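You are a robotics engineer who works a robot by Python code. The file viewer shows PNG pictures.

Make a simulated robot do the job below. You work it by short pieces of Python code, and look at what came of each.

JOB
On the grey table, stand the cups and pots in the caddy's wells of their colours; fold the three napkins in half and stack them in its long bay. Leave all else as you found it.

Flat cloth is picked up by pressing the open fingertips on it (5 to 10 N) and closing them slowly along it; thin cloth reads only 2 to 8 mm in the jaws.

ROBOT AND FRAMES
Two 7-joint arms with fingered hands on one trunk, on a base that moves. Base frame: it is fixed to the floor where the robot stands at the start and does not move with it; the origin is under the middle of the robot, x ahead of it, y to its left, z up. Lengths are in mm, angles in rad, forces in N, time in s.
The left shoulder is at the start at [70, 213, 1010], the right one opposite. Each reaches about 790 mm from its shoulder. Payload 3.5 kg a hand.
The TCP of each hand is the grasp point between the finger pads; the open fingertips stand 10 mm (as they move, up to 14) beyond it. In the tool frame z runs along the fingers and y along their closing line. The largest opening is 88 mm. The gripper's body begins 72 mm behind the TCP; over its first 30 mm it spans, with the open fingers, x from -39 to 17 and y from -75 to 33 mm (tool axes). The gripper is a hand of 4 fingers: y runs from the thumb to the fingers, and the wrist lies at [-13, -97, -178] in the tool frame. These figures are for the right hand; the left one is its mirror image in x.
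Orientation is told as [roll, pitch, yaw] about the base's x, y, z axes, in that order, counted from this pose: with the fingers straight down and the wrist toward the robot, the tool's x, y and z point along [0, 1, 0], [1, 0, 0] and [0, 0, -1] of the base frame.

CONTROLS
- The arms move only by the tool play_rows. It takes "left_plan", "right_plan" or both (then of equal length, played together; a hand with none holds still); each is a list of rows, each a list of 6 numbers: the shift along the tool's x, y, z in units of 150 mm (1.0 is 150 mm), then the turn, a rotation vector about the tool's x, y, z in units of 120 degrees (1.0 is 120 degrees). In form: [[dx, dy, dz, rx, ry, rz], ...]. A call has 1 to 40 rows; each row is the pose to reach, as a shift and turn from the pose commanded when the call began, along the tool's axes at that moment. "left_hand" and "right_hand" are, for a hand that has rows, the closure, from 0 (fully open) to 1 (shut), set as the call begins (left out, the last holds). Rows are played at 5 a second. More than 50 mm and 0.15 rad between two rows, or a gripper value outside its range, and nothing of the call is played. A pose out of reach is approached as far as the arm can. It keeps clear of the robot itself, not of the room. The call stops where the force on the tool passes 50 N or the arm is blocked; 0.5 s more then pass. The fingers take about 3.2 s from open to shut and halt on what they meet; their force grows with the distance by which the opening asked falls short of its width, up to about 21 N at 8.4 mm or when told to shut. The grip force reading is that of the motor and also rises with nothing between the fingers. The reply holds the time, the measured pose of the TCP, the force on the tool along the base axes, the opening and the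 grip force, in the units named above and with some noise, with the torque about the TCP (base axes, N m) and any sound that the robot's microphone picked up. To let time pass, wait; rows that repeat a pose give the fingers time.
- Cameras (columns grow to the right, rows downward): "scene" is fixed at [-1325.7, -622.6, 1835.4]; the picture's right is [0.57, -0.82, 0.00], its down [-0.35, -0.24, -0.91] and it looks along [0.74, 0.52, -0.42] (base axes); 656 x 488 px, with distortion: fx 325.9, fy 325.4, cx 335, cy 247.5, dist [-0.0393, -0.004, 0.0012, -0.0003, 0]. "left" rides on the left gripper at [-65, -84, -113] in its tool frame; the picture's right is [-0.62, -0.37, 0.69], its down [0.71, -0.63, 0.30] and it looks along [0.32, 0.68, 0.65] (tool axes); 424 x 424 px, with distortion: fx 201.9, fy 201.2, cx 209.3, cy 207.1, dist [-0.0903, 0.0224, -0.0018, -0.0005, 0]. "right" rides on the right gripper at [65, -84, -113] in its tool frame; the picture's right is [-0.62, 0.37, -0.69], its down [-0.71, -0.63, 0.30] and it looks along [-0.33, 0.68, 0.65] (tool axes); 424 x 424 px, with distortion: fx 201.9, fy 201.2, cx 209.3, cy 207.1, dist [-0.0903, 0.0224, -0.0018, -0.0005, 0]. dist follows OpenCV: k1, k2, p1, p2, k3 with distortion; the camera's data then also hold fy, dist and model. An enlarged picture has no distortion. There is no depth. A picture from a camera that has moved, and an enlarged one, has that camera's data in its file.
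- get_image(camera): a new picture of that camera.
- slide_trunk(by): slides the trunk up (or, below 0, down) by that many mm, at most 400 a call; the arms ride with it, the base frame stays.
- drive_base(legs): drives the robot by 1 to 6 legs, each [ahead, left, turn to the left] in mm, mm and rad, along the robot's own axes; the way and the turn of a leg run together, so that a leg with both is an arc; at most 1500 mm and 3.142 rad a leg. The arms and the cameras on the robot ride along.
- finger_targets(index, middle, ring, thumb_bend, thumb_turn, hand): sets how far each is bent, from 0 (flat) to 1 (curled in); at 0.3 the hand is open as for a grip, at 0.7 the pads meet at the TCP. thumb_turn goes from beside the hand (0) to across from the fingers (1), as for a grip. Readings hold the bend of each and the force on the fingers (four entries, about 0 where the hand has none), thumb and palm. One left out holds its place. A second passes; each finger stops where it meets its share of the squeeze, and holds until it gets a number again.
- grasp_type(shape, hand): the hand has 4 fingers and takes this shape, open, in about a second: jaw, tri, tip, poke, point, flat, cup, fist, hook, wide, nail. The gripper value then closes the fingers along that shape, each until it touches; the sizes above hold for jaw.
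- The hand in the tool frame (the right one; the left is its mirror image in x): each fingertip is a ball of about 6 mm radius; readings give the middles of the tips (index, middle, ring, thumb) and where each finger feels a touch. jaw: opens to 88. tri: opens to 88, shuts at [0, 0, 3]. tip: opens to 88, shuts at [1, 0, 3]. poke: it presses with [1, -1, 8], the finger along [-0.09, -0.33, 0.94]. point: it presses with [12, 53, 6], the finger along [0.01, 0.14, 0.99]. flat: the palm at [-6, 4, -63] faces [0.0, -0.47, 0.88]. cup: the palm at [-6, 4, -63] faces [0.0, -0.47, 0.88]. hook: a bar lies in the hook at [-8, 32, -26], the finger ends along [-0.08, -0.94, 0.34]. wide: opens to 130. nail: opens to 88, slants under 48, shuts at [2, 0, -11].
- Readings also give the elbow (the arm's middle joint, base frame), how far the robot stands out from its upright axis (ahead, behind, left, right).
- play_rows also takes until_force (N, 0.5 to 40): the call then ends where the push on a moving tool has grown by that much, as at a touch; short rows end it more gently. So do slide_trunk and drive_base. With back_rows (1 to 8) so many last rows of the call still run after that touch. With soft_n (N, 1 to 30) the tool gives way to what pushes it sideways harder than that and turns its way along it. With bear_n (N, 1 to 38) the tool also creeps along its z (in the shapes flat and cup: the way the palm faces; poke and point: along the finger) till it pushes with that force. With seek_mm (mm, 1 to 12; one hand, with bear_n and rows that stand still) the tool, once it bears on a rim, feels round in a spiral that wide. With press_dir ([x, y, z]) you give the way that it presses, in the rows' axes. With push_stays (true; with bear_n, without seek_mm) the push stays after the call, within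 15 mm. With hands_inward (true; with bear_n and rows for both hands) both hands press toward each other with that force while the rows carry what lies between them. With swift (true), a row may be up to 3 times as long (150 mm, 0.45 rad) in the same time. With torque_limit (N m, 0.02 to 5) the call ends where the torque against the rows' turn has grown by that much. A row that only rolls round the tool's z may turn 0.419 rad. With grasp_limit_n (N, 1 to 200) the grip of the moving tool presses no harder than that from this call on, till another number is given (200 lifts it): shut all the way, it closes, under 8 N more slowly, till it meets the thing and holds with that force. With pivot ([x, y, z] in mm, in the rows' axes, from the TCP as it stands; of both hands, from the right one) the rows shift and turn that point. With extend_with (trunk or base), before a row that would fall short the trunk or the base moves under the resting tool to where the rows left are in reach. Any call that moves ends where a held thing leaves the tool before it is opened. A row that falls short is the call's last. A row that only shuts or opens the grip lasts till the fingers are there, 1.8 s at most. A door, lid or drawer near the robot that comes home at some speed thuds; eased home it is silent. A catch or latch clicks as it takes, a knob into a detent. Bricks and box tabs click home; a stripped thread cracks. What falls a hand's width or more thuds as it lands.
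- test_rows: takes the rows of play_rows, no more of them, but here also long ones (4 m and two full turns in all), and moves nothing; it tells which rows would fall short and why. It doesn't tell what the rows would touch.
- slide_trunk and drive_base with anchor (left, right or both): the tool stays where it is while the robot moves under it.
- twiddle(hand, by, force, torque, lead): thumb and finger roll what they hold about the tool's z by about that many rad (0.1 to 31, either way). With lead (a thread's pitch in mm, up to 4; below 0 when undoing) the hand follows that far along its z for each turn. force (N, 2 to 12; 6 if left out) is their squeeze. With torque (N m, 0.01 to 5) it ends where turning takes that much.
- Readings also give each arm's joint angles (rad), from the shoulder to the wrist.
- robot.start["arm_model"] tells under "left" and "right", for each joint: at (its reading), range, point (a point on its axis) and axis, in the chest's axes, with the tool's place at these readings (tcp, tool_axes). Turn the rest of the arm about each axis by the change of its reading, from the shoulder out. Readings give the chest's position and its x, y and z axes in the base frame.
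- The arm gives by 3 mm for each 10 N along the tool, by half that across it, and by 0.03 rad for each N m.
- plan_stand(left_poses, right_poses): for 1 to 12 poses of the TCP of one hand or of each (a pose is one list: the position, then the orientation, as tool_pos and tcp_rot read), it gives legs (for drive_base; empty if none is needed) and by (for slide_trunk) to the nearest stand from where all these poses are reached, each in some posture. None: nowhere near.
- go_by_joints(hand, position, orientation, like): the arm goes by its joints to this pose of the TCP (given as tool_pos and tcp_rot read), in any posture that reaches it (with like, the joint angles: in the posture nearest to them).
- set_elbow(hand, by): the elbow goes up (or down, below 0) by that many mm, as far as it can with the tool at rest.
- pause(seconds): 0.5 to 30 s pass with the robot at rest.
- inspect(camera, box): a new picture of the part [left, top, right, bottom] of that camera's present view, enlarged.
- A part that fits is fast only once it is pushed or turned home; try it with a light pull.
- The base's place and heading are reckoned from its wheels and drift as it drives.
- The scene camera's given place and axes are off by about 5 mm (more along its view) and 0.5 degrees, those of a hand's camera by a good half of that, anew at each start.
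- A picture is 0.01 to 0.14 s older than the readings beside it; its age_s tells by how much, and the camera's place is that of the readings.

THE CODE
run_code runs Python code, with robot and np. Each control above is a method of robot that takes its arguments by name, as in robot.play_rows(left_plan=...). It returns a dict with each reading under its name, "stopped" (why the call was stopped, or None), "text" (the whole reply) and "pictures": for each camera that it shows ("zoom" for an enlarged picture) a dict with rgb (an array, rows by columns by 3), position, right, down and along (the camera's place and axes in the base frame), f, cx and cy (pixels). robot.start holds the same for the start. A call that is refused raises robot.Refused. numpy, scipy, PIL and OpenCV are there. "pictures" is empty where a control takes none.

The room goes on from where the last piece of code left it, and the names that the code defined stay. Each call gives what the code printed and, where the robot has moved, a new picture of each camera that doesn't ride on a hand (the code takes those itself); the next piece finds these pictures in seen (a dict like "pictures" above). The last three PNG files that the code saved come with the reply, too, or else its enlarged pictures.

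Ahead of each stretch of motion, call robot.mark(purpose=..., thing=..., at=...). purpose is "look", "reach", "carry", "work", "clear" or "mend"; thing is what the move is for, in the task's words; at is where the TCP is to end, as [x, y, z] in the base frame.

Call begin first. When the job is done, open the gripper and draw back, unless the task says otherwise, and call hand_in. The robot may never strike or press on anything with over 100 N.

Request:
begin()

```text
The code runs in /workdir/runs/start0.
clock: 0.0
left_tool_pos: [495.4, -76.0, 948.8]
left_tcp_rot: [0.001, -0.003, -0.007]
left_contact_force: [0.0, 0.0, 0.0]
left_ft_torque: [0.0, 0.0, 0.0]
left_finger_gap: 87.6
left_gripper_force: 0.0
left_shape: jaw
left_bend: [0.3, 0.3, 0.3, 0.3, 0.97]
left_finger forces: [0.0, 0.0, 0.0, 0.0, 0.0, 0.0]
left_fingertips: [[-4.9, 49.1, 2.0], [9.3, 50.7, 3.4], [23.4, 50.0, 0.1], [-0.2, -49.9, 0.7]]
left_joint angles: [2.506, -0.166, 1.068, 1.55, 1.021, -0.291, 0.15]
left_elbow: [251.1, 139.1, 1232.0]
right_tool_pos: [307.6, -474.4, 957.3]
right_tcp_rot: [-0.002, -0.004, -0.007]
right_contact_force: [0.0, 0.0, 0.0]
right_ft_torque: [0.0, 0.0, 0.0]
right_finger_gap: 87.6
right_gripper_force: 0.0
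right_shape: jaw
right_bend: [0.3, 0.3, 0.3, 0.3, 0.97]
right_finger forces: [0.1, 0.0, 0.0, 0.0, 0.0, 0.0]
right_fingertips: [[5.8, 49.3, 1.7], [-8.6, 49.7, 2.7], [-23.2, 49.5, -0.4], [0.4, -50.5, 0.0]]
right_joint angles: [0.716, 2.494, 2.44, 2.143, 0.614, -0.499, -1.115]
right_elbow: [-60.0, -406.1, 1193.0]
trunk travel left (down, up): [-573.0, 267.0]
robot x, y, heading: [-2.0, -2.8, 0.002]
stands out: [560.0, 260.0, 270.0, 530.0]
chest position: [1.7, -2.2, 1009.4]
chest axes: [[1.0, 0.0, -0.0017], [0.0, 1.0, 0.002], [0.0017, -0.002, 1.0]]
at 0 s; pictures: scene
```

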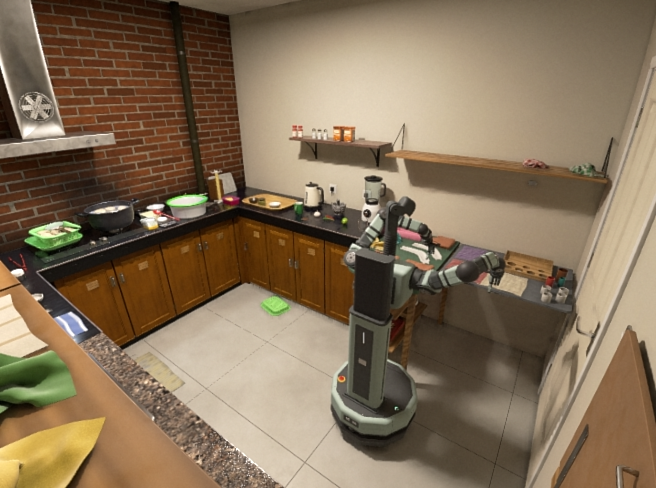

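```python
from PIL import Image
import json
print(robot.start.keys())
print(robot.start['arm_model'])
r=robot.inspect(camera='scene', box=[440,220,600,340])
z=r['pictures']['zoom']; print({k:v for k,v in z.items() if k!='rgb'}, z['rgb'].shape)
Image.fromarray(z['rgb']).save('z1.png')
r=robot.get_image(camera='right'); p=r['pictures']['right']; Image.fromarray(p['rgb']).resize((848,848),Image.LANCZOS).save('r.png')
print({k:v for k,v in p.items() if k!='rgb'})
r=robot.get_image(camera='left'); p=r['pictures']['left']; Image.fromarray(p['rgb']).resize((848,848),Image.LANCZOS).save('l.png')
print({k:v for k,v in p.items() if k!='rgb'})
```

```text
dict_keys(['stopped', 'text', 'clock', 'left_tool_pos', 'left_tcp_rot', 'left_contact_force', 'left_ft_torque', 'left_finger_gap', 'left_gripper_force', 'left_shape', 'left_bend', 'left_finger forces', 'left_fingertips', 'left_joint angles', 'left_elbow', 'right_tool_pos', 'right_tcp_rot', 'right_contact_force', 'right_ft_torque', 'right_finger_gap', 'right_gripper_force', 'right_shape', 'right_bend', 'right_finger forces', 'right_fingertips', 'right_joint angles', 'right_elbow', 'trunk travel left (down, up)', 'robot x, y, heading', 'stands out', 'chest position', 'chest axes', 'pictures', 'arm_model'])
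{'left': {'at': [2.50629, -0.16616, 1.06797, 1.54915, 1.02102, -0.29164, 0.14975], 'range': [[-1.15192, 2.96706], [-0.40143, 2.56563], [-2.56563, 2.56563], [0.03491, 2.51327], [-1.46608, 1.46608], [-2.00713, 2.00713], [-3.00197, 3.00197]], 'point': [[68.3, 147.5, 0.0], [68.3, 214.9, -0.2], [120.0, 200.4, 70.2], [249.4, 141.6, 222.9], [335.9, -55.0, 161.2], [394.3, -58.6, 118.7], [427.7, -58.9, 74.9]], 'axis': [[0.0, -1.0, 0.002], [-0.8058, 0.0012, 0.5921], [-0.584, 0.1638, -0.7951], [0.7533, 0.4744, -0.4556], [0.5773, -0.145, 0.8035], [-0.1249, -0.9882, -0.0886], [-0.6069, 0.0055, 0.7948]], 'slides': [False, False, False, False, False, False, False], 'tcp': [492.2, -72.1, -58.5], 'tool_axes': [[0.0064, 1.0, -0.002], [1.0, -0.0063, 0.0064], [0.0064, -0.0021, -1.0]]}, 'right': {'at': [0.71576, 2.4939, 2.44014, 2.14326, 0.61453, -0.49899, -1.11561], 'range': [[-1.15192, 2.96706], [-0.40143, 2.56563], [-2.56563, 2.56563], [0.03491, 2.51327], [-1.46608, 1.46608], [-2.00713, 2.00713], [-3.00197, 3.00197]], 'point': [[68.3, -143.3, 0.6], [68.3, -210.8, 0.7], [21.9, -264.1, 54.0], [-62.4, -403.4, 184.5], [155.8, -449.6, 169.2], [206.2, -481.3, 128.3], [239.6, -481.8, 84.6]], 'axis': [[0.0, -1.0, 0.002], [-0.7535, -0.0013, -0.6575], [-0.5243, -0.6021, 0.6021], [0.1832, 0.6108, 0.7703], [-0.0097, 0.7846, -0.6199], [-0.7165, -0.4379, -0.5431], [0.6079, -0.0098, -0.794]], 'slides': [False, False, False, False, False, False, False], 'tcp': [304.5, -470.6, -48.9], 'tool_axes': [[0.0075, 0.9999, -0.0066], [0.9999, -0.0074, 0.0077], [0.0076, -0.0067, -0.9999]]}}
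{'position': array([-1325.7,  -622.6,  1835.4]), 'right': array([ 0.5737, -0.819 ,  0.    ]), 'down': array([-0.3481, -0.2438, -0.9052]), 'along': array([ 0.7414,  0.5194, -0.425 ]), 'f': 1266.4, 'cx': -410.0, 'cy': 114.5, 'age_s': 0.035} (489, 656, 3)
{'position': array([ 224.2, -408.9, 1069.8]), 'right': array([ 0.3609, -0.6216,  0.6953]), 'down': array([-0.635 , -0.7098, -0.305 ]), 'along': array([ 0.6831, -0.3314, -0.6509]), 'f': 201.9, 'cx': 209.3, 'cy': 207.1, 'fy': 201.2, 'dist': array([-0.0903,  0.0224, -0.0018, -0.0005,  0.    ]), 'model': 'radial', 'age_s': 0.029}
{'position': array([ 409.5, -141.3, 1061.9]), 'right': array([-0.3713, -0.6157, -0.6951]), 'down': array([-0.6243,  0.7196, -0.304 ]), 'along': array([ 0.6874,  0.3209, -0.6515]), 'f': 201.9, 'cx': 209.3, 'cy': 207.1, 'fy': 201.2, 'dist': array([-0.0903,  0.0224, -0.0018, -0.0005,  0.    ]), 'model': 'radial', 'age_s': 0.043}
at 0 s; pictures: z1.png, r.png, l.png
```

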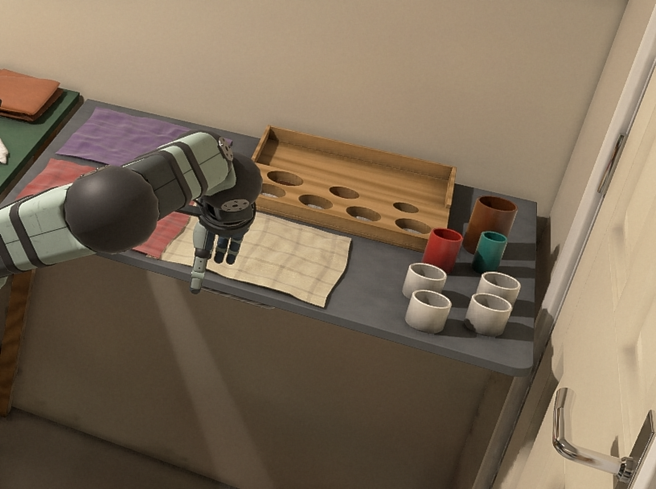

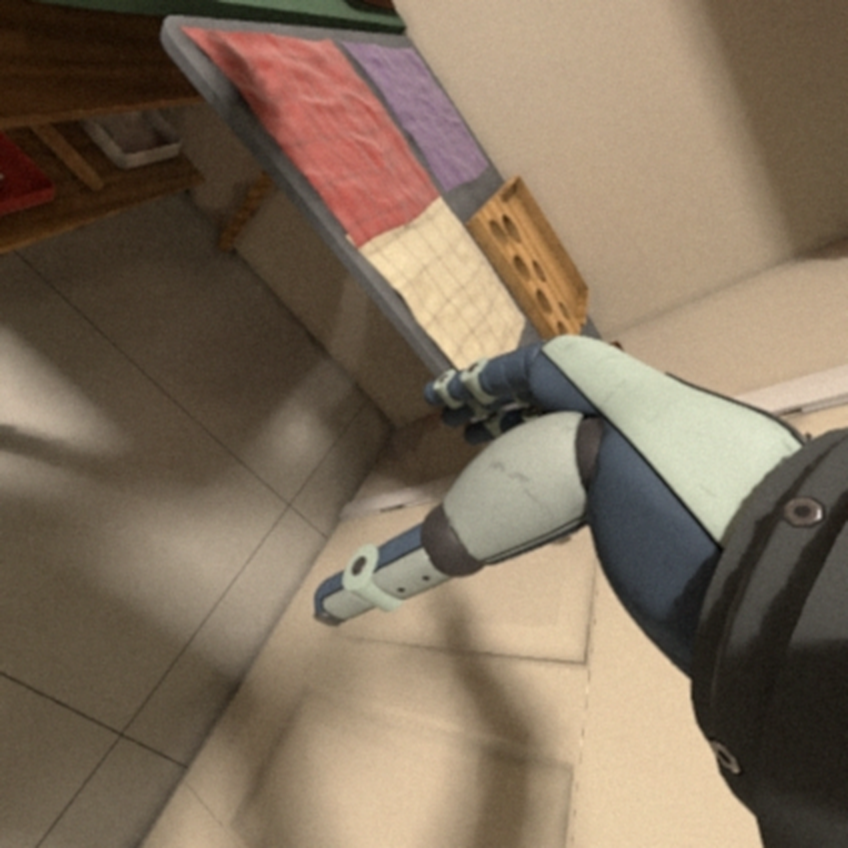

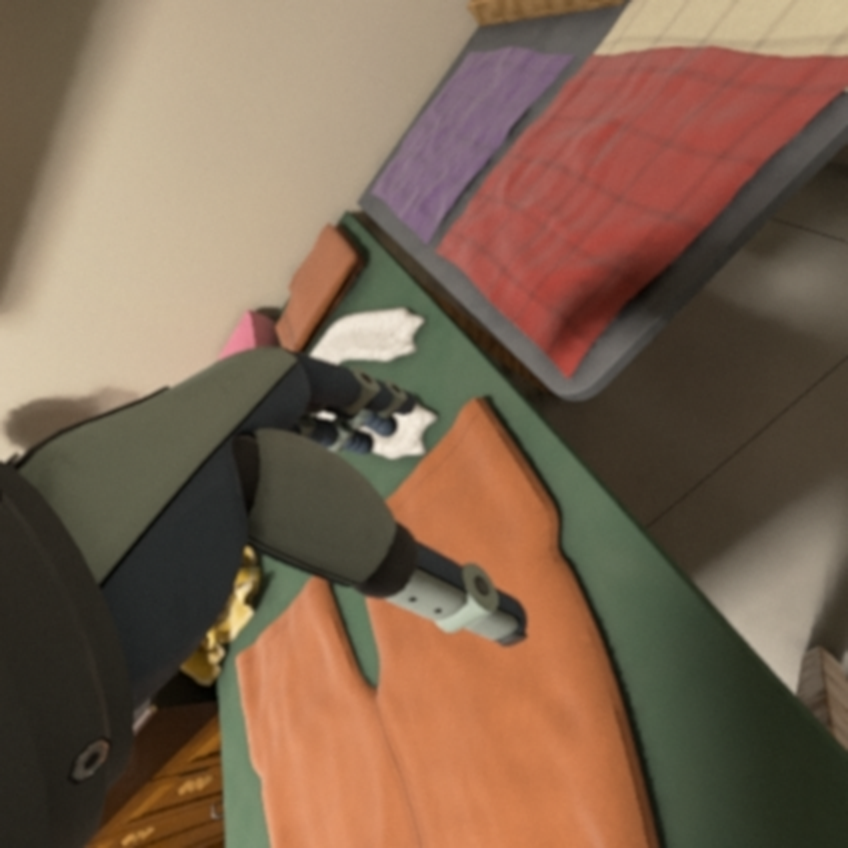

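```python
import cv2
from scipy.spatial.transform import Rotation as Rot
def cam_R(p): return np.array([p['right'],p['down'],p['along']],float)
def ray(p,u,v):
    fy=p.get('fy',p['f']); 
    if p.get('dist') is not None:
        K=np.array([[p['f'],0,p['cx']],[0,fy,p['cy']],[0,0,1.]])
        xy=cv2.undistortPointsIter(np.array([[[u,v]]],float),K,np.array(p['dist'],float),None,None,(3,100,1e-9))[0,0]
    else: xy=np.array([(u-p['cx'])/p['f'],(v-p['cy'])/fy])
    d=cam_R(p).T@np.array([xy[0],xy[1],1.]); return np.array(p['position'],float), d/np.linalg.norm(d)
def onz(p,u,v,z):
    o,d=ray(p,u,v); return o+d*(z-o[2])/d[2]
def proj(p,X):
    X=np.atleast_2d(np.array(X,float)); c=(X-np.array(p['position']))@cam_R(p).T
    x=c[:,0]/c[:,2]; y=c[:,1]/c[:,2]
    if p.get('dist') is not None:
        k1,k2,p1,p2,k3=p['dist']; r2=x*x+y*y; f=1+k1*r2+k2*r2**2+k3*r2**3
        x,y=x*f+2*p1*x*y+p2*(r2+2*x*x), y*f+p1*(r2+2*y*y)+2*p2*x*y
    return np.stack([p['f']*x+p['cx'],p.get('fy',p['f'])*y+p['cy']],1)
def tri(*obs):
    A=np.zeros((3,3));b=np.zeros(3);rs=[]
    for p,u,v in obs:
        o,d=ray(p,u,v);M=np.eye(3)-np.outer(d,d);A+=M;b+=M@o;rs.append((o,M))
    X=np.linalg.solve(A,b); return X,[round(float(np.linalg.norm(M@(X-o))),1) for o,M in rs]
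def save(p,name,s=1):
    im=Image.fromarray(p['rgb']); 
    if s!=1: im=im.resize((int(im.width*s),int(im.height*s)),Image.LANCZOS)
    im.save(name)
def zoom(cam,box,name=None,s=1):
    p=robot.inspect(camera=cam,box=box)['pictures']['zoom']
    if name: save(p,name,s)
    return p
def grab(cam,name=None,s=2):
    p=robot.get_image(camera=cam)['pictures'][cam]
    if name: save(p,name,s)
    return p
np.set_printoptions(precision=1,suppress=True)
S0=grab('scene'); R0=grab('right'); L0=grab('left')
Z1=zoom('scene',[495,243,585,311],'z1.png',1.5)
Z2=zoom('right',[195,60,325,190],'z2.png',2)
Z3=zoom('scene',[430,228,520,296],'z3.png',1.5)
print(Z1['rgb'].shape,Z2['rgb'].shape)
```

```text
(489, 656, 3) (424, 424, 3)
at 0 s; pictures: z1.png, z2.png, z3.png
```

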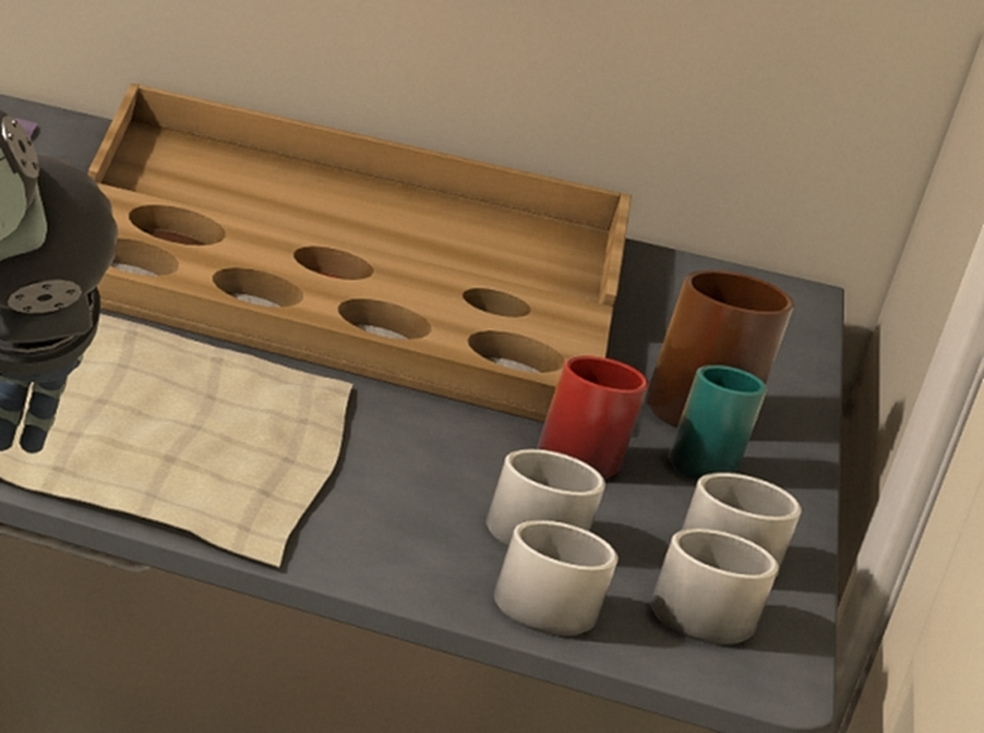

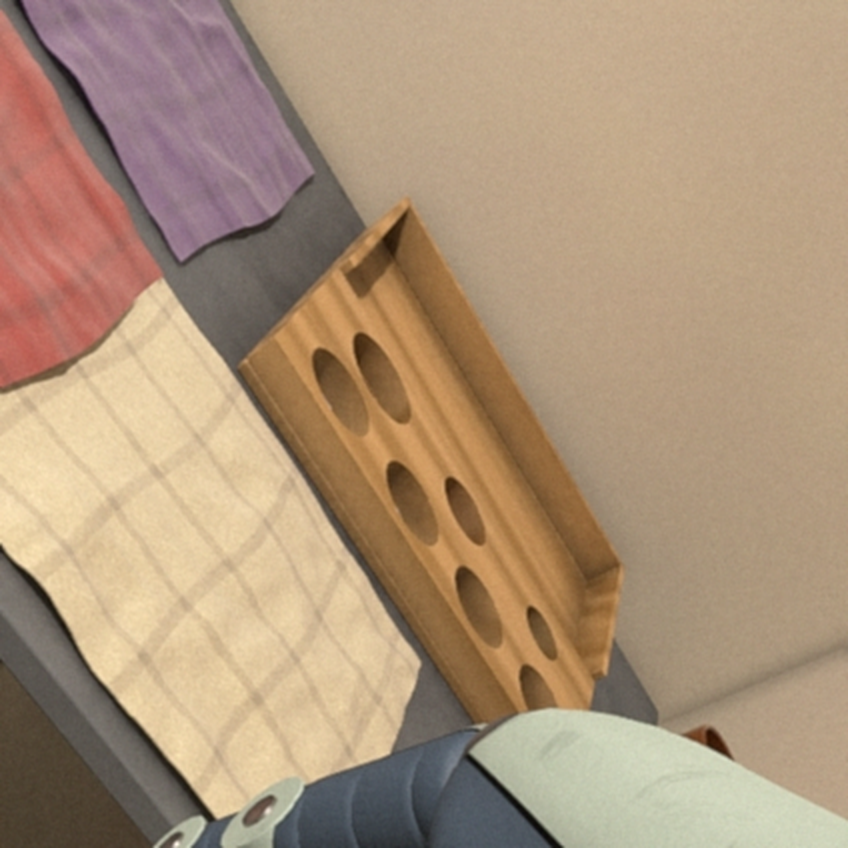

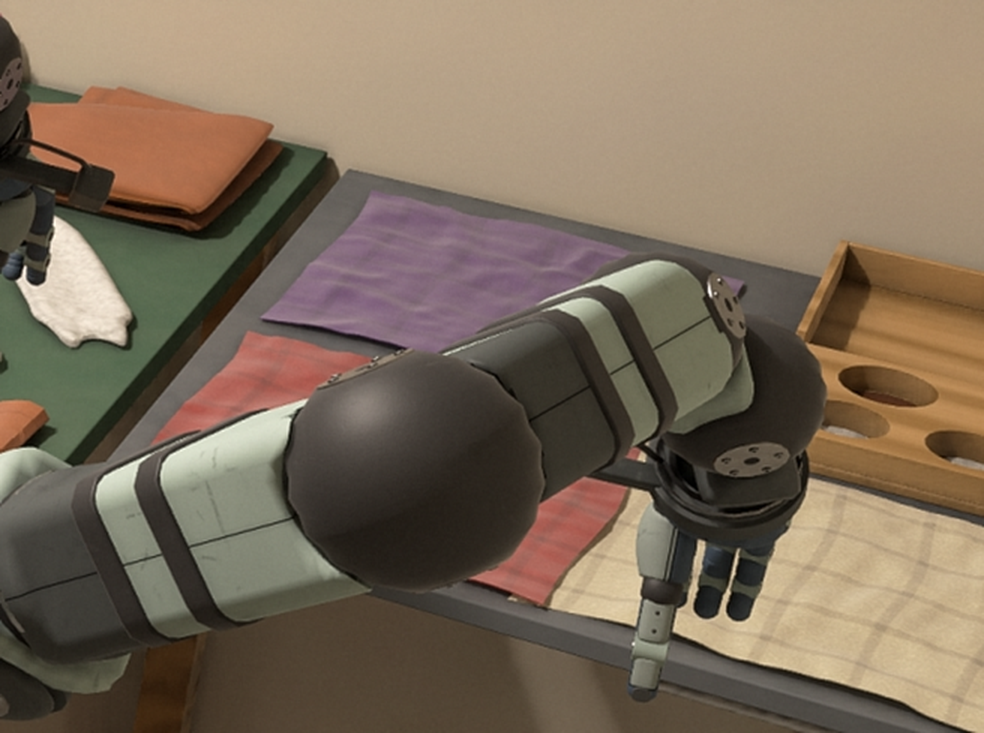

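```python
def c(p,s,u,v): return (p,(u+.5)/s-.5,(v+.5)/s-.5)
print('caddy BL top',tri(c(Z1,1.5,134,85),c(Z2,2,408,200)))
print('caddy BR top',tri(c(Z1,1.5,630,195),c(Z2,2,623,566)))
print('cream FR',tri(c(Z1,1.5,353,383),c(Z2,2,420,660)))
print('purple FR',tri(c(Z3,1.5,745,283),c(Z2,2,314,176)))
print('purple FL',tri(c(Z3,1.5,372,192),c(L0,2,370,191)))
print('purple NL',tri(c(Z3,1.5,262,318),c(L0,2,428,243)))
print('red FL',tri(c(Z3,1.5,248,333),c(L0,2,438,249)))
print('red NL',tri(c(R0,2,183,29),c(L0,2,570,376)))
print('table FL',tri(c(Z3,1.5,350,170),c(L0,2,360,203)))
for n,a,b in [('w1',(135,258),(340,392)),('w2',(257,287),(412,503)),('w3',(384,319),(479,606)),('b1',(177,224),(383,378)),('b2',(333,263),(465,511)),('b3',(496,302),(541,633))]:
    print(n,tri(c(Z1,1.5,*a),c(Z2,2,*b)))
Z4=zoom('left',[170,0,424,210],'z1.png',2)
Z5=zoom('right',[70,0,270,200],'z2.png',2)
Z6=zoom('scene',[330,170,656,413],'z3.png',1.5)
```

```text
caddy BL top (array([ 984.1, -446.6,  882.2]), [3.8, 3.8])
caddy BR top (array([1087.4, -726.9,  849.3]), [11.1, 11.1])
cream FR (array([ 797. , -614. ,  814.5]), [12.8, 12.8])
purple FR (array([ 903. , -405.9,  872.7]), [2.4, 2.4])
purple FL (array([1029.7, -151.5,  829.1]), [9.8, 9.8])
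purple NL (array([ 851.5, -140. ,  800.4]), [11.1, 11.1])
red FL (array([ 821.9, -140.7,  801.9]), [11.8, 11.8])
red NL (array([ 589.5, -139.6,  809.3]), [6.5, 6.5])
table FL (array([1065. , -127.8,  822.6]), [6.2, 6.2])
w1 (array([ 782. , -483.6,  862.5]), [10.2, 10.2])
w2 (array([ 817.3, -549.8,  848.7]), [11.2, 11.2])
w3 (array([ 837.4, -618.4,  840.5]), [12.2, 12.2])
b1 (array([ 840.7, -497.4,  863.3]), [9.2, 9.2])
b2 (array([ 880.3, -583.3,  847.5]), [11.1, 11.1])
b3 (array([ 901.8, -671.8,  839.3]), [11.7, 11.7])
at 0 s; pictures: z1.png, z2.png, z3.png
```

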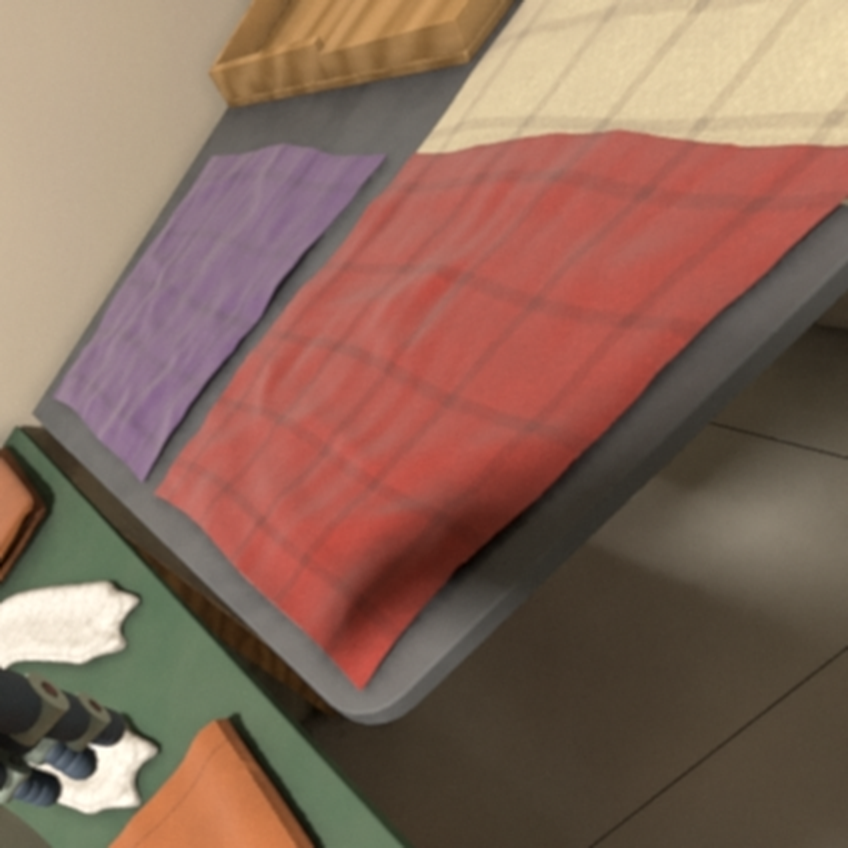

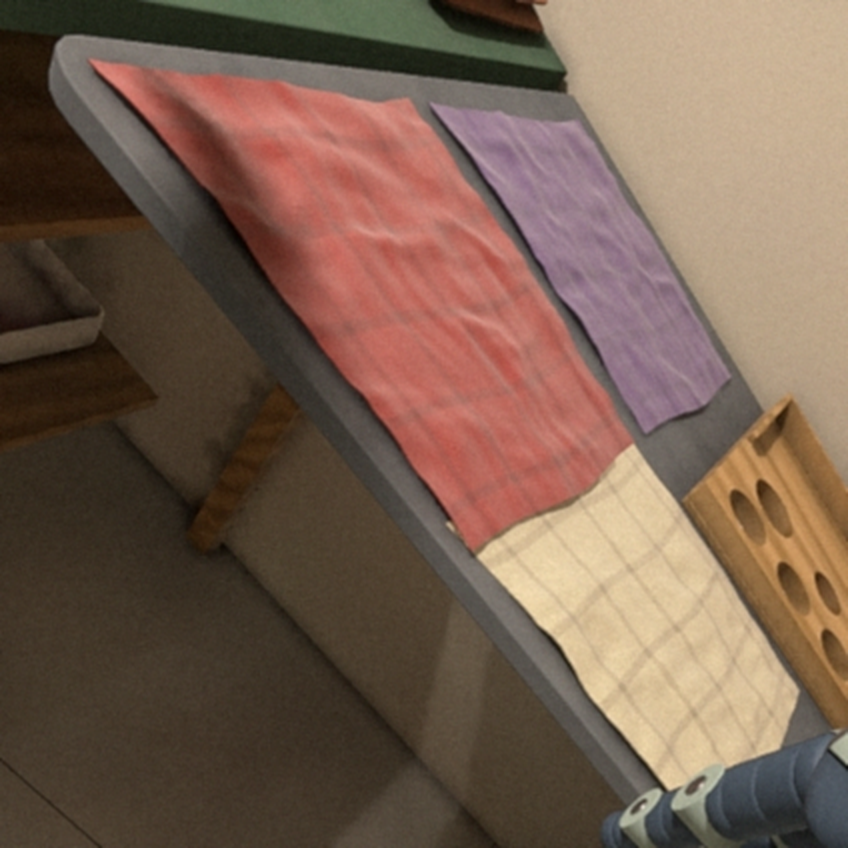

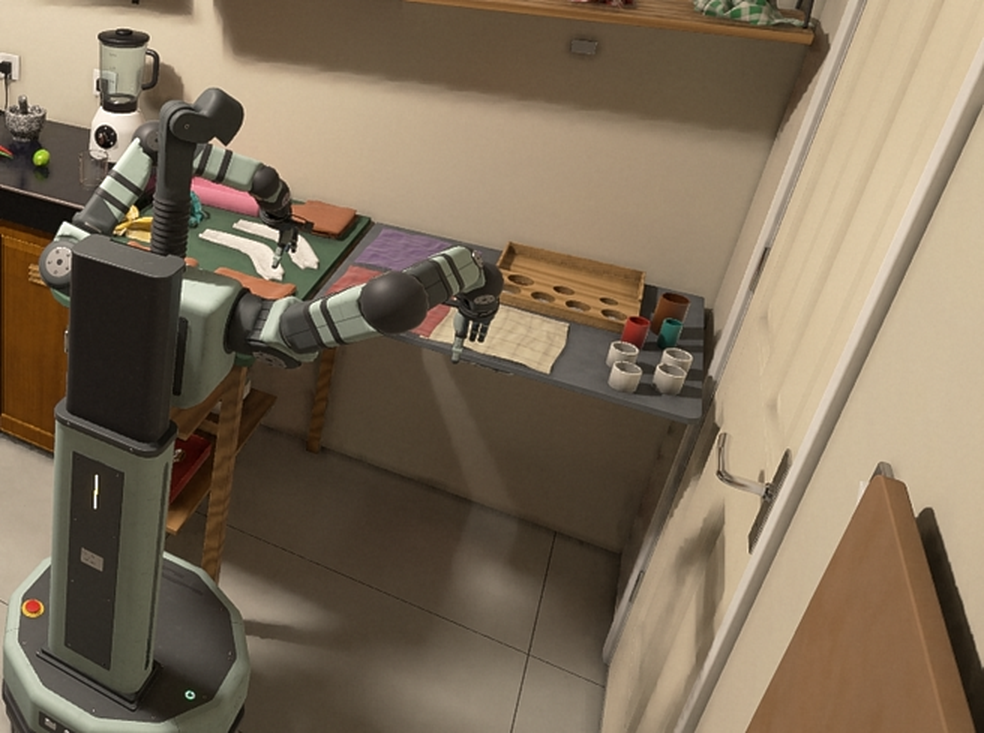

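```python
from scipy.optimize import least_squares
R00=np.array([[0,1,0],[1,0,0],[0,0,-1.]]).T
def Rtool(rpy): return Rot.from_euler('xyz',rpy).as_matrix()@R00
def rpy_of(R): return Rot.from_matrix(R@R00.T).as_euler('xyz')
st=robot.start
def adj(p,d):
    q=dict(p); Rm=Rot.from_rotvec(d[3:6]).as_matrix()
    for k in ('right','down','along'): q[k]=Rm@np.array(p[k])
    q['position']=np.array(p['position'])+d[:3]; return q
cams={'Z1':(Z1,1.5,0),'Z3':(Z3,1.5,0),'Z2':(Z2,2,1),'Z5':(Z5,2,1),'Z4':(Z4,2,2)}
obs={
'redNL':dict(Z4=(362,688),Z5=(91,60)),
'redFL':dict(Z4=(156,493),Z5=(411,98),Z3=(248,333)),
'purNL':dict(Z4=(145,480),Z5=(430,102),Z3=(262,318)),
'purFL':dict(Z4=(54,398),Z5=(580,121),Z3=(372,192)),
'purFR':dict(Z4=(211,157),Z5=(731,378),Z3=(745,283)),
'purNR':dict(Z4=(386,155),Z5=(645,432)),
'redFR':dict(Z4=(416,153),Z5=(634,444)),
'redNR':dict(Z5=(476,553),Z3=(546,606)),
'tabFL':dict(Z4=(33,412),Z5=(572,95),Z3=(350,170)),
'cadBLt':dict(Z4=(211,72),Z2=(408,200),Z1=(134,85)),
'cadBRt':dict(Z1=(630,195),Z2=(623,566)),
'cadFLb':dict(Z4=(468,64),Z2=(240,367)),
'creFR':dict(Z1=(353,383),Z2=(420,660)),
'w1':dict(Z1=(135,258),Z2=(340,392)),'w2':dict(Z1=(257,287),Z2=(412,503)),'w3':dict(Z1=(384,319),Z2=(479,606)),
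'b1':dict(Z1=(177,224),Z2=(383,378)),'b2':dict(Z1=(333,263),Z2=(465,511)),'b3':dict(Z1=(496,302),Z2=(541,633))}
names=list(obs)
Rr=Rtool(st['right_tcp_rot']); ft=np.array(st['right_fingertips'])@Rr.T+st['right_tool_pos']
known=[(ft[3],'Z3',(643,689)),(ft[2],'Z3',(740,608)),(ft[1],'Z3',(707,606))]
print([ (proj(Z3,k[0])*1.5,k[2]) for k in known])
flat=['redNL','redFL','purNL','purFL','purFR','purNR','redFR','redNR','creFR','tabFL','cadFLb']
def res(x):
    d=x[:18].reshape(3,6).copy(); d[:,3:]/=1000; zt=x[18]; zw=x[19]; P=x[20:].reshape(-1,3); out=[]
    A={k:adj(v[0],d[v[2]]) for k,v in cams.items()}
    for n,X in zip(names,P):
        for k,uv in obs[n].items():
            out+=list(((proj(A[k],X)[0]+.5)*cams[k][1]-.5-uv)/2.5)
        if n in flat: out.append((X[2]-zt-(0 if n in('tabFL','cadFLb') else 2))/2.5)
        if n[0] in 'wb': out.append((X[2]-zw)/1)
    for X,k,uv in known: out+=list(((proj(A[k],X)[0]+.5)*cams[k][1]-.5-uv)/8)
    out+=list(d[0,:3]/5)+list(d[0,3:]/0.008)+list(d[1:,:3].ravel()/4)+list(d[1:,3:].ravel()/0.007)
    return np.array(out)
P0=[tri(*[c(cams[k][0],cams[k][1],*uv) for k,uv in obs[n].items()])[0] for n in names]
sol=least_squares(res,np.r_[np.zeros(18),800,830,np.ravel(P0)])
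print(sol.cost,sol.x[:18].reshape(3,6),sol.x[18:20])
for n,X in zip(names,sol.x[20:].reshape(-1,3)): print(n,X)
dS=sol.x[:6].copy(); dS[3:]/=1000
```

```text
[(array([[663.6, 654.1]]), (643, 689)), (array([[761.3, 577.4]]), (740, 608)), (array([[727.7, 573.7]]), (707, 606))]
5.292449263464825 [[ 1.3  0.5  0.6  1.7 -8.6 -4.3]
 [-4.8  0.6 -1.7 -0.7  4.8  5.3]
 [ 4.   0.3  1.4 -0.6 -2.2  2.3]] [802.9 826.6]
redNL [ 591.6 -134.6  804.5]
redFL [ 845.5 -139.9  805.2]
purNL [ 869.6 -141.6  805.6]
purFL [1129.  -145.7  804.5]
purFR [1121.1 -396.2  804.5]
purNR [ 863.9 -388.2  805.9]
redFR [ 837.9 -389.7  804.8]
redNR [ 590.  -384.3  805. ]
tabFL [1162.5 -120.1  802.7]
cadBLt [1156.7 -446.2  834.7]
cadBRt [1160.8 -743.4  834.3]
cadFLb [ 855.7 -445.1  803.4]
creFR [ 838.9 -623.   804.2]
w1 [ 891.5 -489.   826.5]
w2 [ 892.3 -559.1  826.6]
w3 [ 892.7 -629.4  826.6]
b1 [ 958.4 -504.2  826.7]
b2 [ 956.7 -594.4  826.7]
b3 [ 956.7 -684.5  826.7]
at 0 s; pictures: none, as the robot has not moved
```

```python
dR=sol.x[6:12].copy(); dR[3:]/=1000; dL=sol.x[12:18].copy(); dL[3:]/=1000
ZT=803
def ortho(p,z,x0,x1,y0,y1,s=1,grid=50,name=None):
    # picture up = +x, picture left = +y
    W=int((y1-y0)*s);H=int((x1-x0)*s)
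    yy,xx=np.meshgrid(y1-(np.arange(W)+.5)/s,x1-(np.arange(H)+.5)/s)
    X=np.stack([xx.ravel(),yy.ravel(),np.full(xx.size,z)],1)
    uv=proj(p,X).astype(np.float32)
    cc=(X-np.array(p['position']))@cam_R(p).T
    bad=(cc[:,2]<=0)|(np.hypot(cc[:,0],cc[:,1])>2.2*cc[:,2]); uv[bad]=-10
    im=cv2.remap(p['rgb'],uv[:,0].reshape(H,W),uv[:,1].reshape(H,W),cv2.INTER_CUBIC)
    if grid:
        ov=im.copy()
        for x in range(int(np.ceil(x0/grid)*grid),int(x1)+1,grid):
            v=int((x1-x)*s); cv2.line(ov,(0,v),(W,v),(0,255,255),1); cv2.putText(im,str(x),(2,v-2),0,0.4,(255,255,0),1); cv2.putText(ov,str(x),(2,v-2),0,0.4,(255,255,0),1)
        for y in range(int(np.ceil(y0/grid)*grid),int(y1)+1,grid):
            u=int((y1-y)*s); cv2.line(ov,(u,0),(u,H),(0,255,255),1); cv2.putText(im,str(y),(u+2,12),0,0.4,(255,255,0),1); cv2.putText(ov,str(y),(u+2,12),0,0.4,(255,255,0),1)
        im=cv2.addWeighted(im,0.7,ov,0.3,0)
    if name: Image.fromarray(im).save(name)
    return im
Z7=zoom('scene',[528,262,582,310],'z1.png',1.7)
print(Z7['rgb'].shape)
ortho(adj(Z6,dS),0,-500,1300,-1200,400,0.55,100,'z2.png');
ortho(adj(Z1,dS),ZT,500,1200,-1000,-400,1.4,50,'z3.png');
```

```text
(489, 656, 3)
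at 0 s; pictures: z1.png, z2.png, z3.png
```

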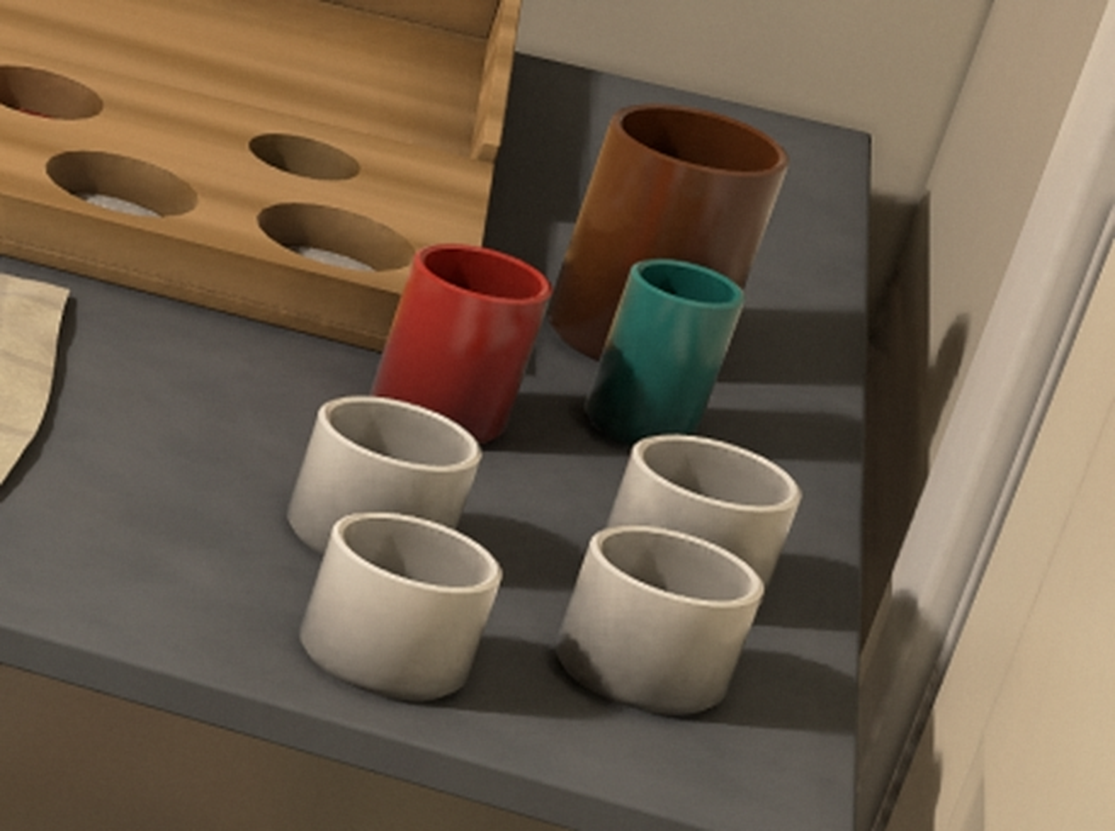

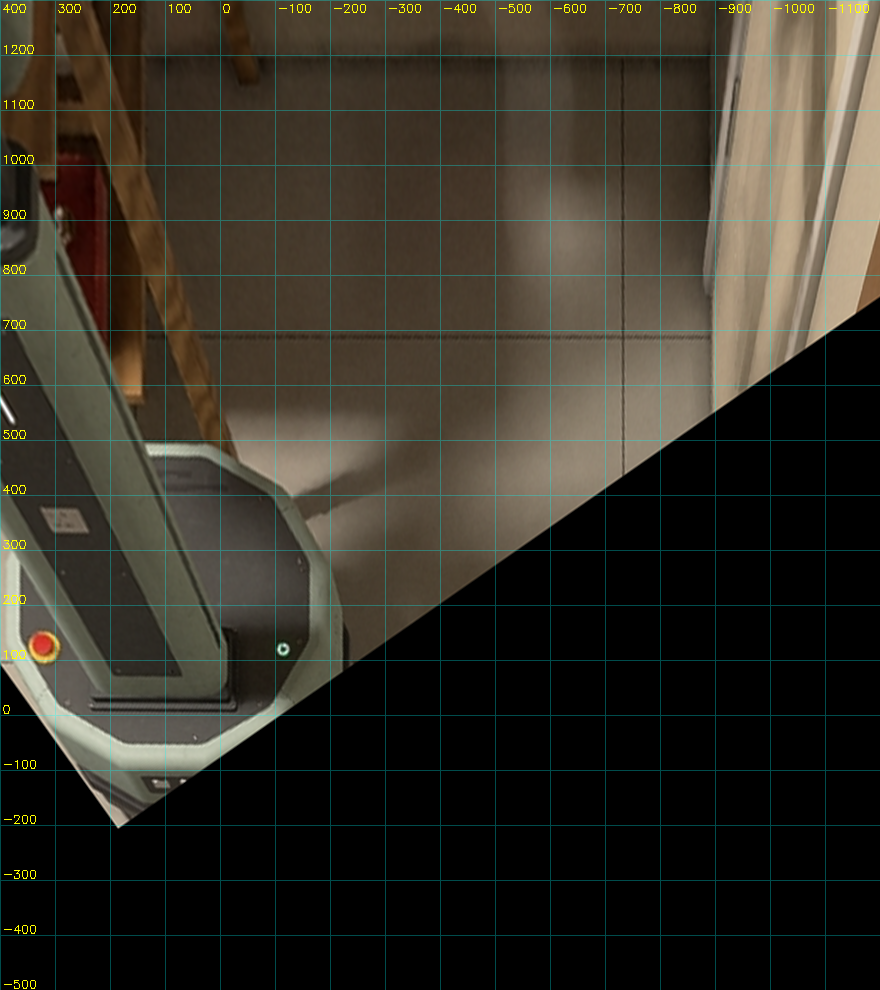

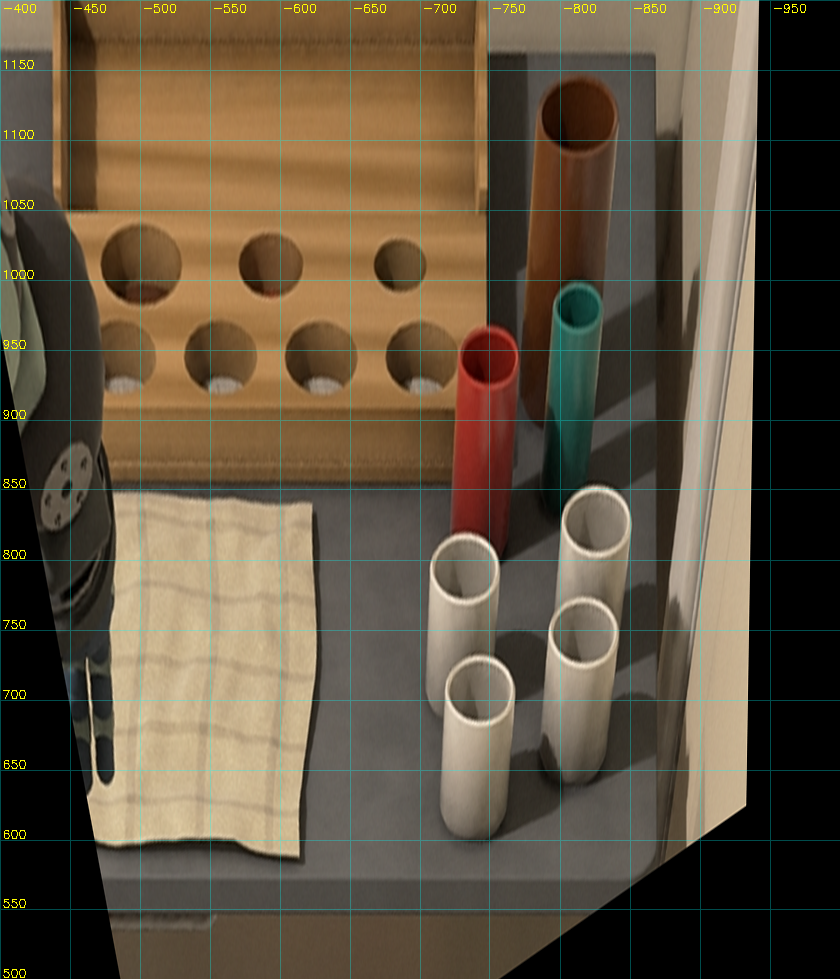

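```python
def onplane(p,u,v,ax,val):
    o,d=ray(p,u,v); return o+d*(val-o[ax])/d[ax]
A6=adj(Z6,dS); A7=adj(Z7,dS); A1=adj(Z1,dS)
for y in (-895,-840): print('handle',y,[onplane(*c(A6,1.5,*uv),1,y) for uv in [(770,490),(722,478),(722,436),(787,450),(752,550)]])
print('shelf',[onplane(*c(A6,1.5,*uv),0,x) for uv in [(812,42),(600,18)] for x in (1000,1195)])
print('column', [onplane(*c(A6,1.5,*uv),1,-100) for uv in [(150,690),(165,450),(180,270),(178,408),(225,360),(235,290)]])
# cups: rim extreme points and bottom
rims={'wA':[(331,537),(501,572),(400,512),(440,597)],'wB':[(589,550),(764,588),(660,527),(700,606)],'wC':[(319,416),(481,452),(390,397),(420,471)],'wD':[(631,457),(801,492),(700,435),(735,511)],
'red':[(414,260),(550,286),(470,244),(495,303)],'teal':[(629,273),(743,295),(675,259),(700,308)],'brown':[(614,120),(788,155),(680,105),(720,171)]}
for k,v in rims.items():
    print(k,[ (h,np.mean([onz(*c(A7,1.7,*uv),ZT+h) for uv in v[:2]],0)[:2], round(np.linalg.norm(onz(*c(A7,1.7,*v[0]),ZT+h)-onz(*c(A7,1.7,*v[1]),ZT+h)),1)) for h in ((35,40) if k[0]=='w' else (50,60,70))])
for k,uv in {'wA':(400,699),'wB':(660,711),'teal':(635,443)}.items(): print(k,onz(*c(A7,1.7,*uv),ZT))
AM=st['arm_model']
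def fk(side,q,chest=(0,0,0),Rc=np.eye(3)):
    m=AM[side]; R=np.eye(3); t=np.zeros(3); pts=[]
    for i in range(7):
        p=np.array(m['point'][i]); a=np.array(m['axis'][i]); a=a/np.linalg.norm(a)
        pts.append(R@p+t)
        Ri=Rot.from_rotvec(a*(q[i]-m['at'][i])).as_matrix()
        t=R@(p-Ri@p)+t; R=R@Ri
    tcp=R@np.array(m['tcp'])+t; Rt=R@np.array(m['tool_axes']).T
    return Rc@tcp+chest, Rc@Rt, np.array(pts)@Rc.T+chest
print(fk('right',st['right_joint angles'],np.array(st['chest position']),np.array(st['chest axes']).T))
t=robot.test_rows(right_plan=[[0,1,0,0,0,0],[0,3,0,0,0,0],[0,5,0,0,0,0]]); print(t)
print(robot.plan_stand(right_poses=[[625,-738,830,0,0,0],[665,-810,830,0,0,0],[920,-795,860,0,0,0],[958,-504,860,0,0,0],[890,-489,830,0,0,0]]))
```

```text
handle -895 [array([  48.9, -895. , 1017.7]), array([ 366.5, -895. ,  823.2]), array([ 503.9, -895. ,  824.3]), array([  50.9, -895. , 1082. ]), array([  10.2, -895. ,  943.7])]
handle -840 [array([-227.9, -840. , 1182.6]), array([  25.7, -840. , 1027.3]), array([ 135.4, -840. , 1028.2]), array([-226.3, -840. , 1234. ]), array([-258.8, -840. , 1123.5])]
shelf [array([1000. , -875.5, 1435.6]), array([1195. , -896.8, 1402. ]), array([1000. , -520.4, 1439.1]), array([1195. , -511.9, 1405.8])]
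column [array([ -76.9, -100. ,  204.4]), array([-108.4, -100. ,  828.6]), array([-111.9, -100. , 1179.6]), array([ -68.4, -100. ,  893. ]), array([ 138.2, -100. ,  883.3]), array([ 148.1, -100. , 1030.2])]
wA [(35, array([ 635.7, -738.6]), np.float64(48.7)), (40, array([ 625.8, -738. ]), np.float64(48.5))]
wB [(35, array([ 675.3, -810.2]), np.float64(49.0)), (40, array([ 665.3, -809.2]), np.float64(48.7))]
wC [(35, array([ 721. , -728.4]), np.float64(48.0)), (40, array([ 710.7, -727.9]), np.float64(47.8))]
wD [(35, array([ 752.8, -819. ]), np.float64(48.9)), (40, array([ 742.4, -818. ]), np.float64(48.7))]
red [(50, array([ 834.3, -742.7]), np.float64(41.8)), (60, array([ 812.4, -741.5]), np.float64(41.3)), (70, array([ 790.4, -740.3]), np.float64(40.9))]
teal [(50, array([ 867.3, -803.1]), np.float64(34.4)), (60, array([ 845. , -801.3]), np.float64(34.1)), (70, array([ 822.7, -799.5]), np.float64(33.7))]
brown [(50, array([1000.7, -803.6]), np.float64(54.9)), (60, array([ 977.1, -801.8]), np.float64(54.3)), (70, array([ 953.4, -799.9]), np.float64(53.8))]
wA [ 600.  -744.9  803. ]
wB [ 641.3 -815.7  803. ]
teal [ 834.  -801.6  803. ]
(array([ 306.2, -472.8,  959.2]), array([[ 0.,  1.,  0.],
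       [ 1., -0., -0.],
       [-0.,  0., -1.]]), array([[  70. , -145.5, 1009.6],
       [  70. , -213. , 1009.6],
       [  23.7, -266.4, 1062.8],
       [ -60.4, -405.9, 1193.2],
       [ 157.7, -452.2, 1177.5],
       [ 208.1, -483.8, 1136.5],
       [ 241.4, -484.2, 1092.7]]))
{'stopped': None, 'text': 'right hand would fall short: row 1, 2, 3 (row 1: joint 2, 3 at its end (1 is at the shoulder); short by 51.0 mm and 0.0 rad; no clear posture reaches the last pose from here; it does with the base 450.0 mm ahead and 0.0 to the left; with extend_with the robot looks for a place from which the rows are in reach)\nright fingertips at the last pose, as now bent (base frame): [[1106.0, -475.0, 961.0], [1107.0, -489.0, 960.0], [1107.0, -503.0, 963.0], [1007.0, -479.0, 961.0]]', 'right hand would fall short': 'row 1, 2, 3 (row 1: joint 2, 3 at its end (1 is at the shoulder); short by 51.0 mm and 0.0 rad; no clear posture reaches the last pose from here; it does with the base 450.0 mm ahead and 0.0 to the left; with extend_with the robot looks for a place from which the rows are in reach)', 'right fingertips at the last pose, as now bent (base frame)': [[1106.0, -475.0, 961.0], [1107.0, -489.0, 960.0], [1107.0, -503.0, 963.0], [1007.0, -479.0, 961.0]], 'pictures': {}}
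{'stopped': None, 'text': 'legs: [[375.0, -375.0, 0.0]]\nby: 200.0', 'legs': [[375.0, -375.0, 0.0]], 'by': 200.0, 'pictures': {}}
at 0 s; pictures: scene
```

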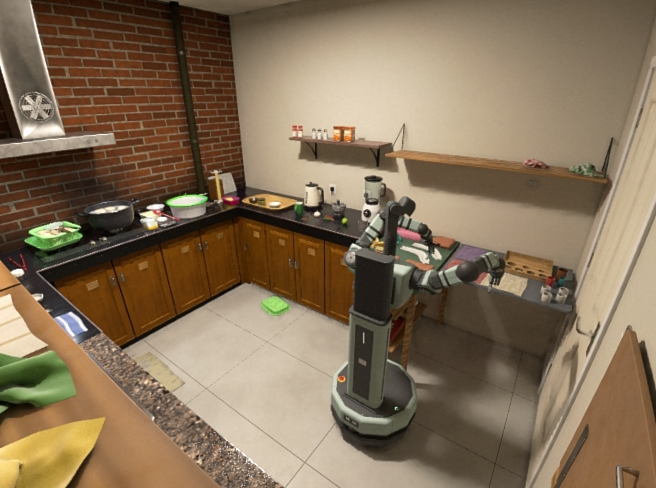

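```python
def jac(side,q):
    m=AM[side]; R=np.eye(3); t=np.zeros(3); pts=[];ax=[]
    for i in range(7):
        p=np.array(m['point'][i]); a=np.array(m['axis'][i]); a=a/np.linalg.norm(a)
        pts.append(R@p+t); ax.append(R@a)
        Ri=cv2.Rodrigues(a*(q[i]-m['at'][i]))[0]
        t=R@(p-Ri@p)+t; R=R@Ri
    tcp=R@np.array(m['tcp'])+t; Rt=R@np.array(m['tool_axes']).T
    J=np.array([np.r_[np.cross(a,tcp-p)/300,a] for a,p in zip(ax,pts)]).T
    return tcp,Rt,J,np.array(pts)
def ik(side,pos,R,q0,it=60,center=0):
    rg=np.array(AM[side]['range']); q=np.array(q0,float)
    for k in range(it):
        tcp,Rt,J,pts=jac(side,q)
        e=np.r_[(pos-tcp)/300,Rot.from_matrix(R@Rt.T).as_rotvec()]
        if np.linalg.norm(e)<1e-3 and not center: break
        Jp=J.T@np.linalg.inv(J@J.T+1e-3*np.eye(6)); dq=Jp@e
        if center and k<it-8:
            g=-(1/(rg[:,1]-q+.05)**2-1/(q-rg[:,0]+.05)**2); dq+= (np.eye(7)-np.linalg.pinv(J)@J)@np.clip(g*0.03,-.1,.1)
        dq*=min(1,0.4/np.abs(dq).max()); q=np.clip(q+dq,rg[:,0],rg[:,1])
    return q,np.linalg.norm(e),pts,np.minimum(q-rg[:,0],rg[:,1]-q).min()
rng=np.random.default_rng(0)
def sols(side,pos,rpy,chest,n=40,head=0):
    rg=np.array(AM[side]['range']); out=[]; Rc=Rot.from_euler('z',head).as_matrix()
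    for i in range(n):
        q,e,pts,mg=ik(side,Rc.T@(np.array(pos,float)-chest),Rc.T@Rtool(rpy),rng.uniform(rg[:,0],rg[:,1]),50,1)
        if e<3e-3 and not any(np.abs(q-o[0]).max()<0.3 for o in out): out.append((q,mg,Rc@pts[3]+chest))
    return sorted(out,key=lambda o:-o[1])
np.set_printoptions(precision=2,suppress=True)
for chest in [np.array([340,-400,1210.])]:
  for pos in [(625,-738,833),(665,-810,900),(920,-796,870),(892,-489,837),(958,-504,950)]:
    print(chest,pos)
    for o in sols('right',pos,(0,0,0),chest,20)[:5]: print('   ',o[0],round(o[1],2),o[2].round())
```

```text
[ 340. -400. 1210.] (625, -738, 833)
    [ 1.34 -0.19 -0.51  2.37  1.09  1.79  1.59] 0.15 [ 688. -570. 1120.]
    [ 2.18  1.1  -0.52  2.38 -0.74  0.67 -1.61] 0.14 [ 522. -880. 1260.]
    [ 0.44  1.72  1.59  2.38 -0.22  0.65 -1.7 ] 0.13 [ 402. -907. 1226.]
    [ 0.87  1.73  1.22  2.38 -0.15  0.65 -1.72] 0.13 [ 386. -906. 1217.]
    [ 1.48  1.82  0.73  2.38  0.01  0.65 -1.75] 0.13 [ 353. -902. 1194.]
[ 340. -400. 1210.] (665, -810, 900)
    [ 2.38  0.68 -0.85  2.27 -0.81  0.38 -1.17] 0.24 [ 571. -812. 1356.]
    [ 0.76  1.93  1.74  2.29  0.28  0.33 -1.41] 0.23 [ 360. -897. 1270.]
    [-0.68  0.87 -2.29  2.25  1.24  0.45 -1.61] 0.22 [ 314. -851. 1064.]
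    [ 0.5  -0.29 -1.89  2.29 -0.13  1.97  1.76] 0.04 [ 555. -553.  960.]
    [ 0.68 -0.33 -1.67  2.29  0.18  1.97  1.83] 0.04 [ 593. -543.  989.]
[ 340. -400. 1210.] (920, -796, 870)
    [ 1.91  0.81  0.39  1.4   0.17  0.03 -0.87] 1.06 [ 616. -818. 1257.]
    [ 1.97  0.62  0.05  1.4  -0.09  0.03 -0.61] 1.0 [ 642. -780. 1279.]
    [ 1.55  1.04  1.16  1.36  0.54  0.14 -1.25] 0.93 [ 580. -852. 1196.]
    [ 1.94  0.4  -0.26  1.38 -0.36  0.07 -0.35] 0.8 [ 669. -733. 1284.]
    [ 1.78  0.1  -0.74  1.33 -0.72  0.25  0.06] 0.5 [ 698. -660. 1251.]
[ 340. -400. 1210.] (892, -489, 837)
    [ 1.66  0.27  0.88  1.57  0.71  0.53 -0.32] 0.68 [ 699. -669. 1220.]
    [ 1.08  0.47  1.8   1.53  0.98  0.91 -0.94] 0.49 [ 655. -721. 1088.]
    [ 0.6   0.32  2.48  1.57  0.76  1.24 -1.72] 0.08 [ 588. -688.  988.]
[ 340. -400. 1210.] (958, -504, 950)
    [ 1.92  0.25  0.85  1.44  0.75  0.19 -0.36] 0.65 [ 688. -663. 1293.]
    [ 1.75  0.36  1.17  1.4   0.94  0.33 -0.55] 0.53 [ 691. -689. 1252.]
    [ 2.16 -0.29 -0.01  1.5   0.01 -0.01  0.29] 0.11 [ 660. -527. 1344.]
at 0 s; pictures: none, as the robot has not moved
```

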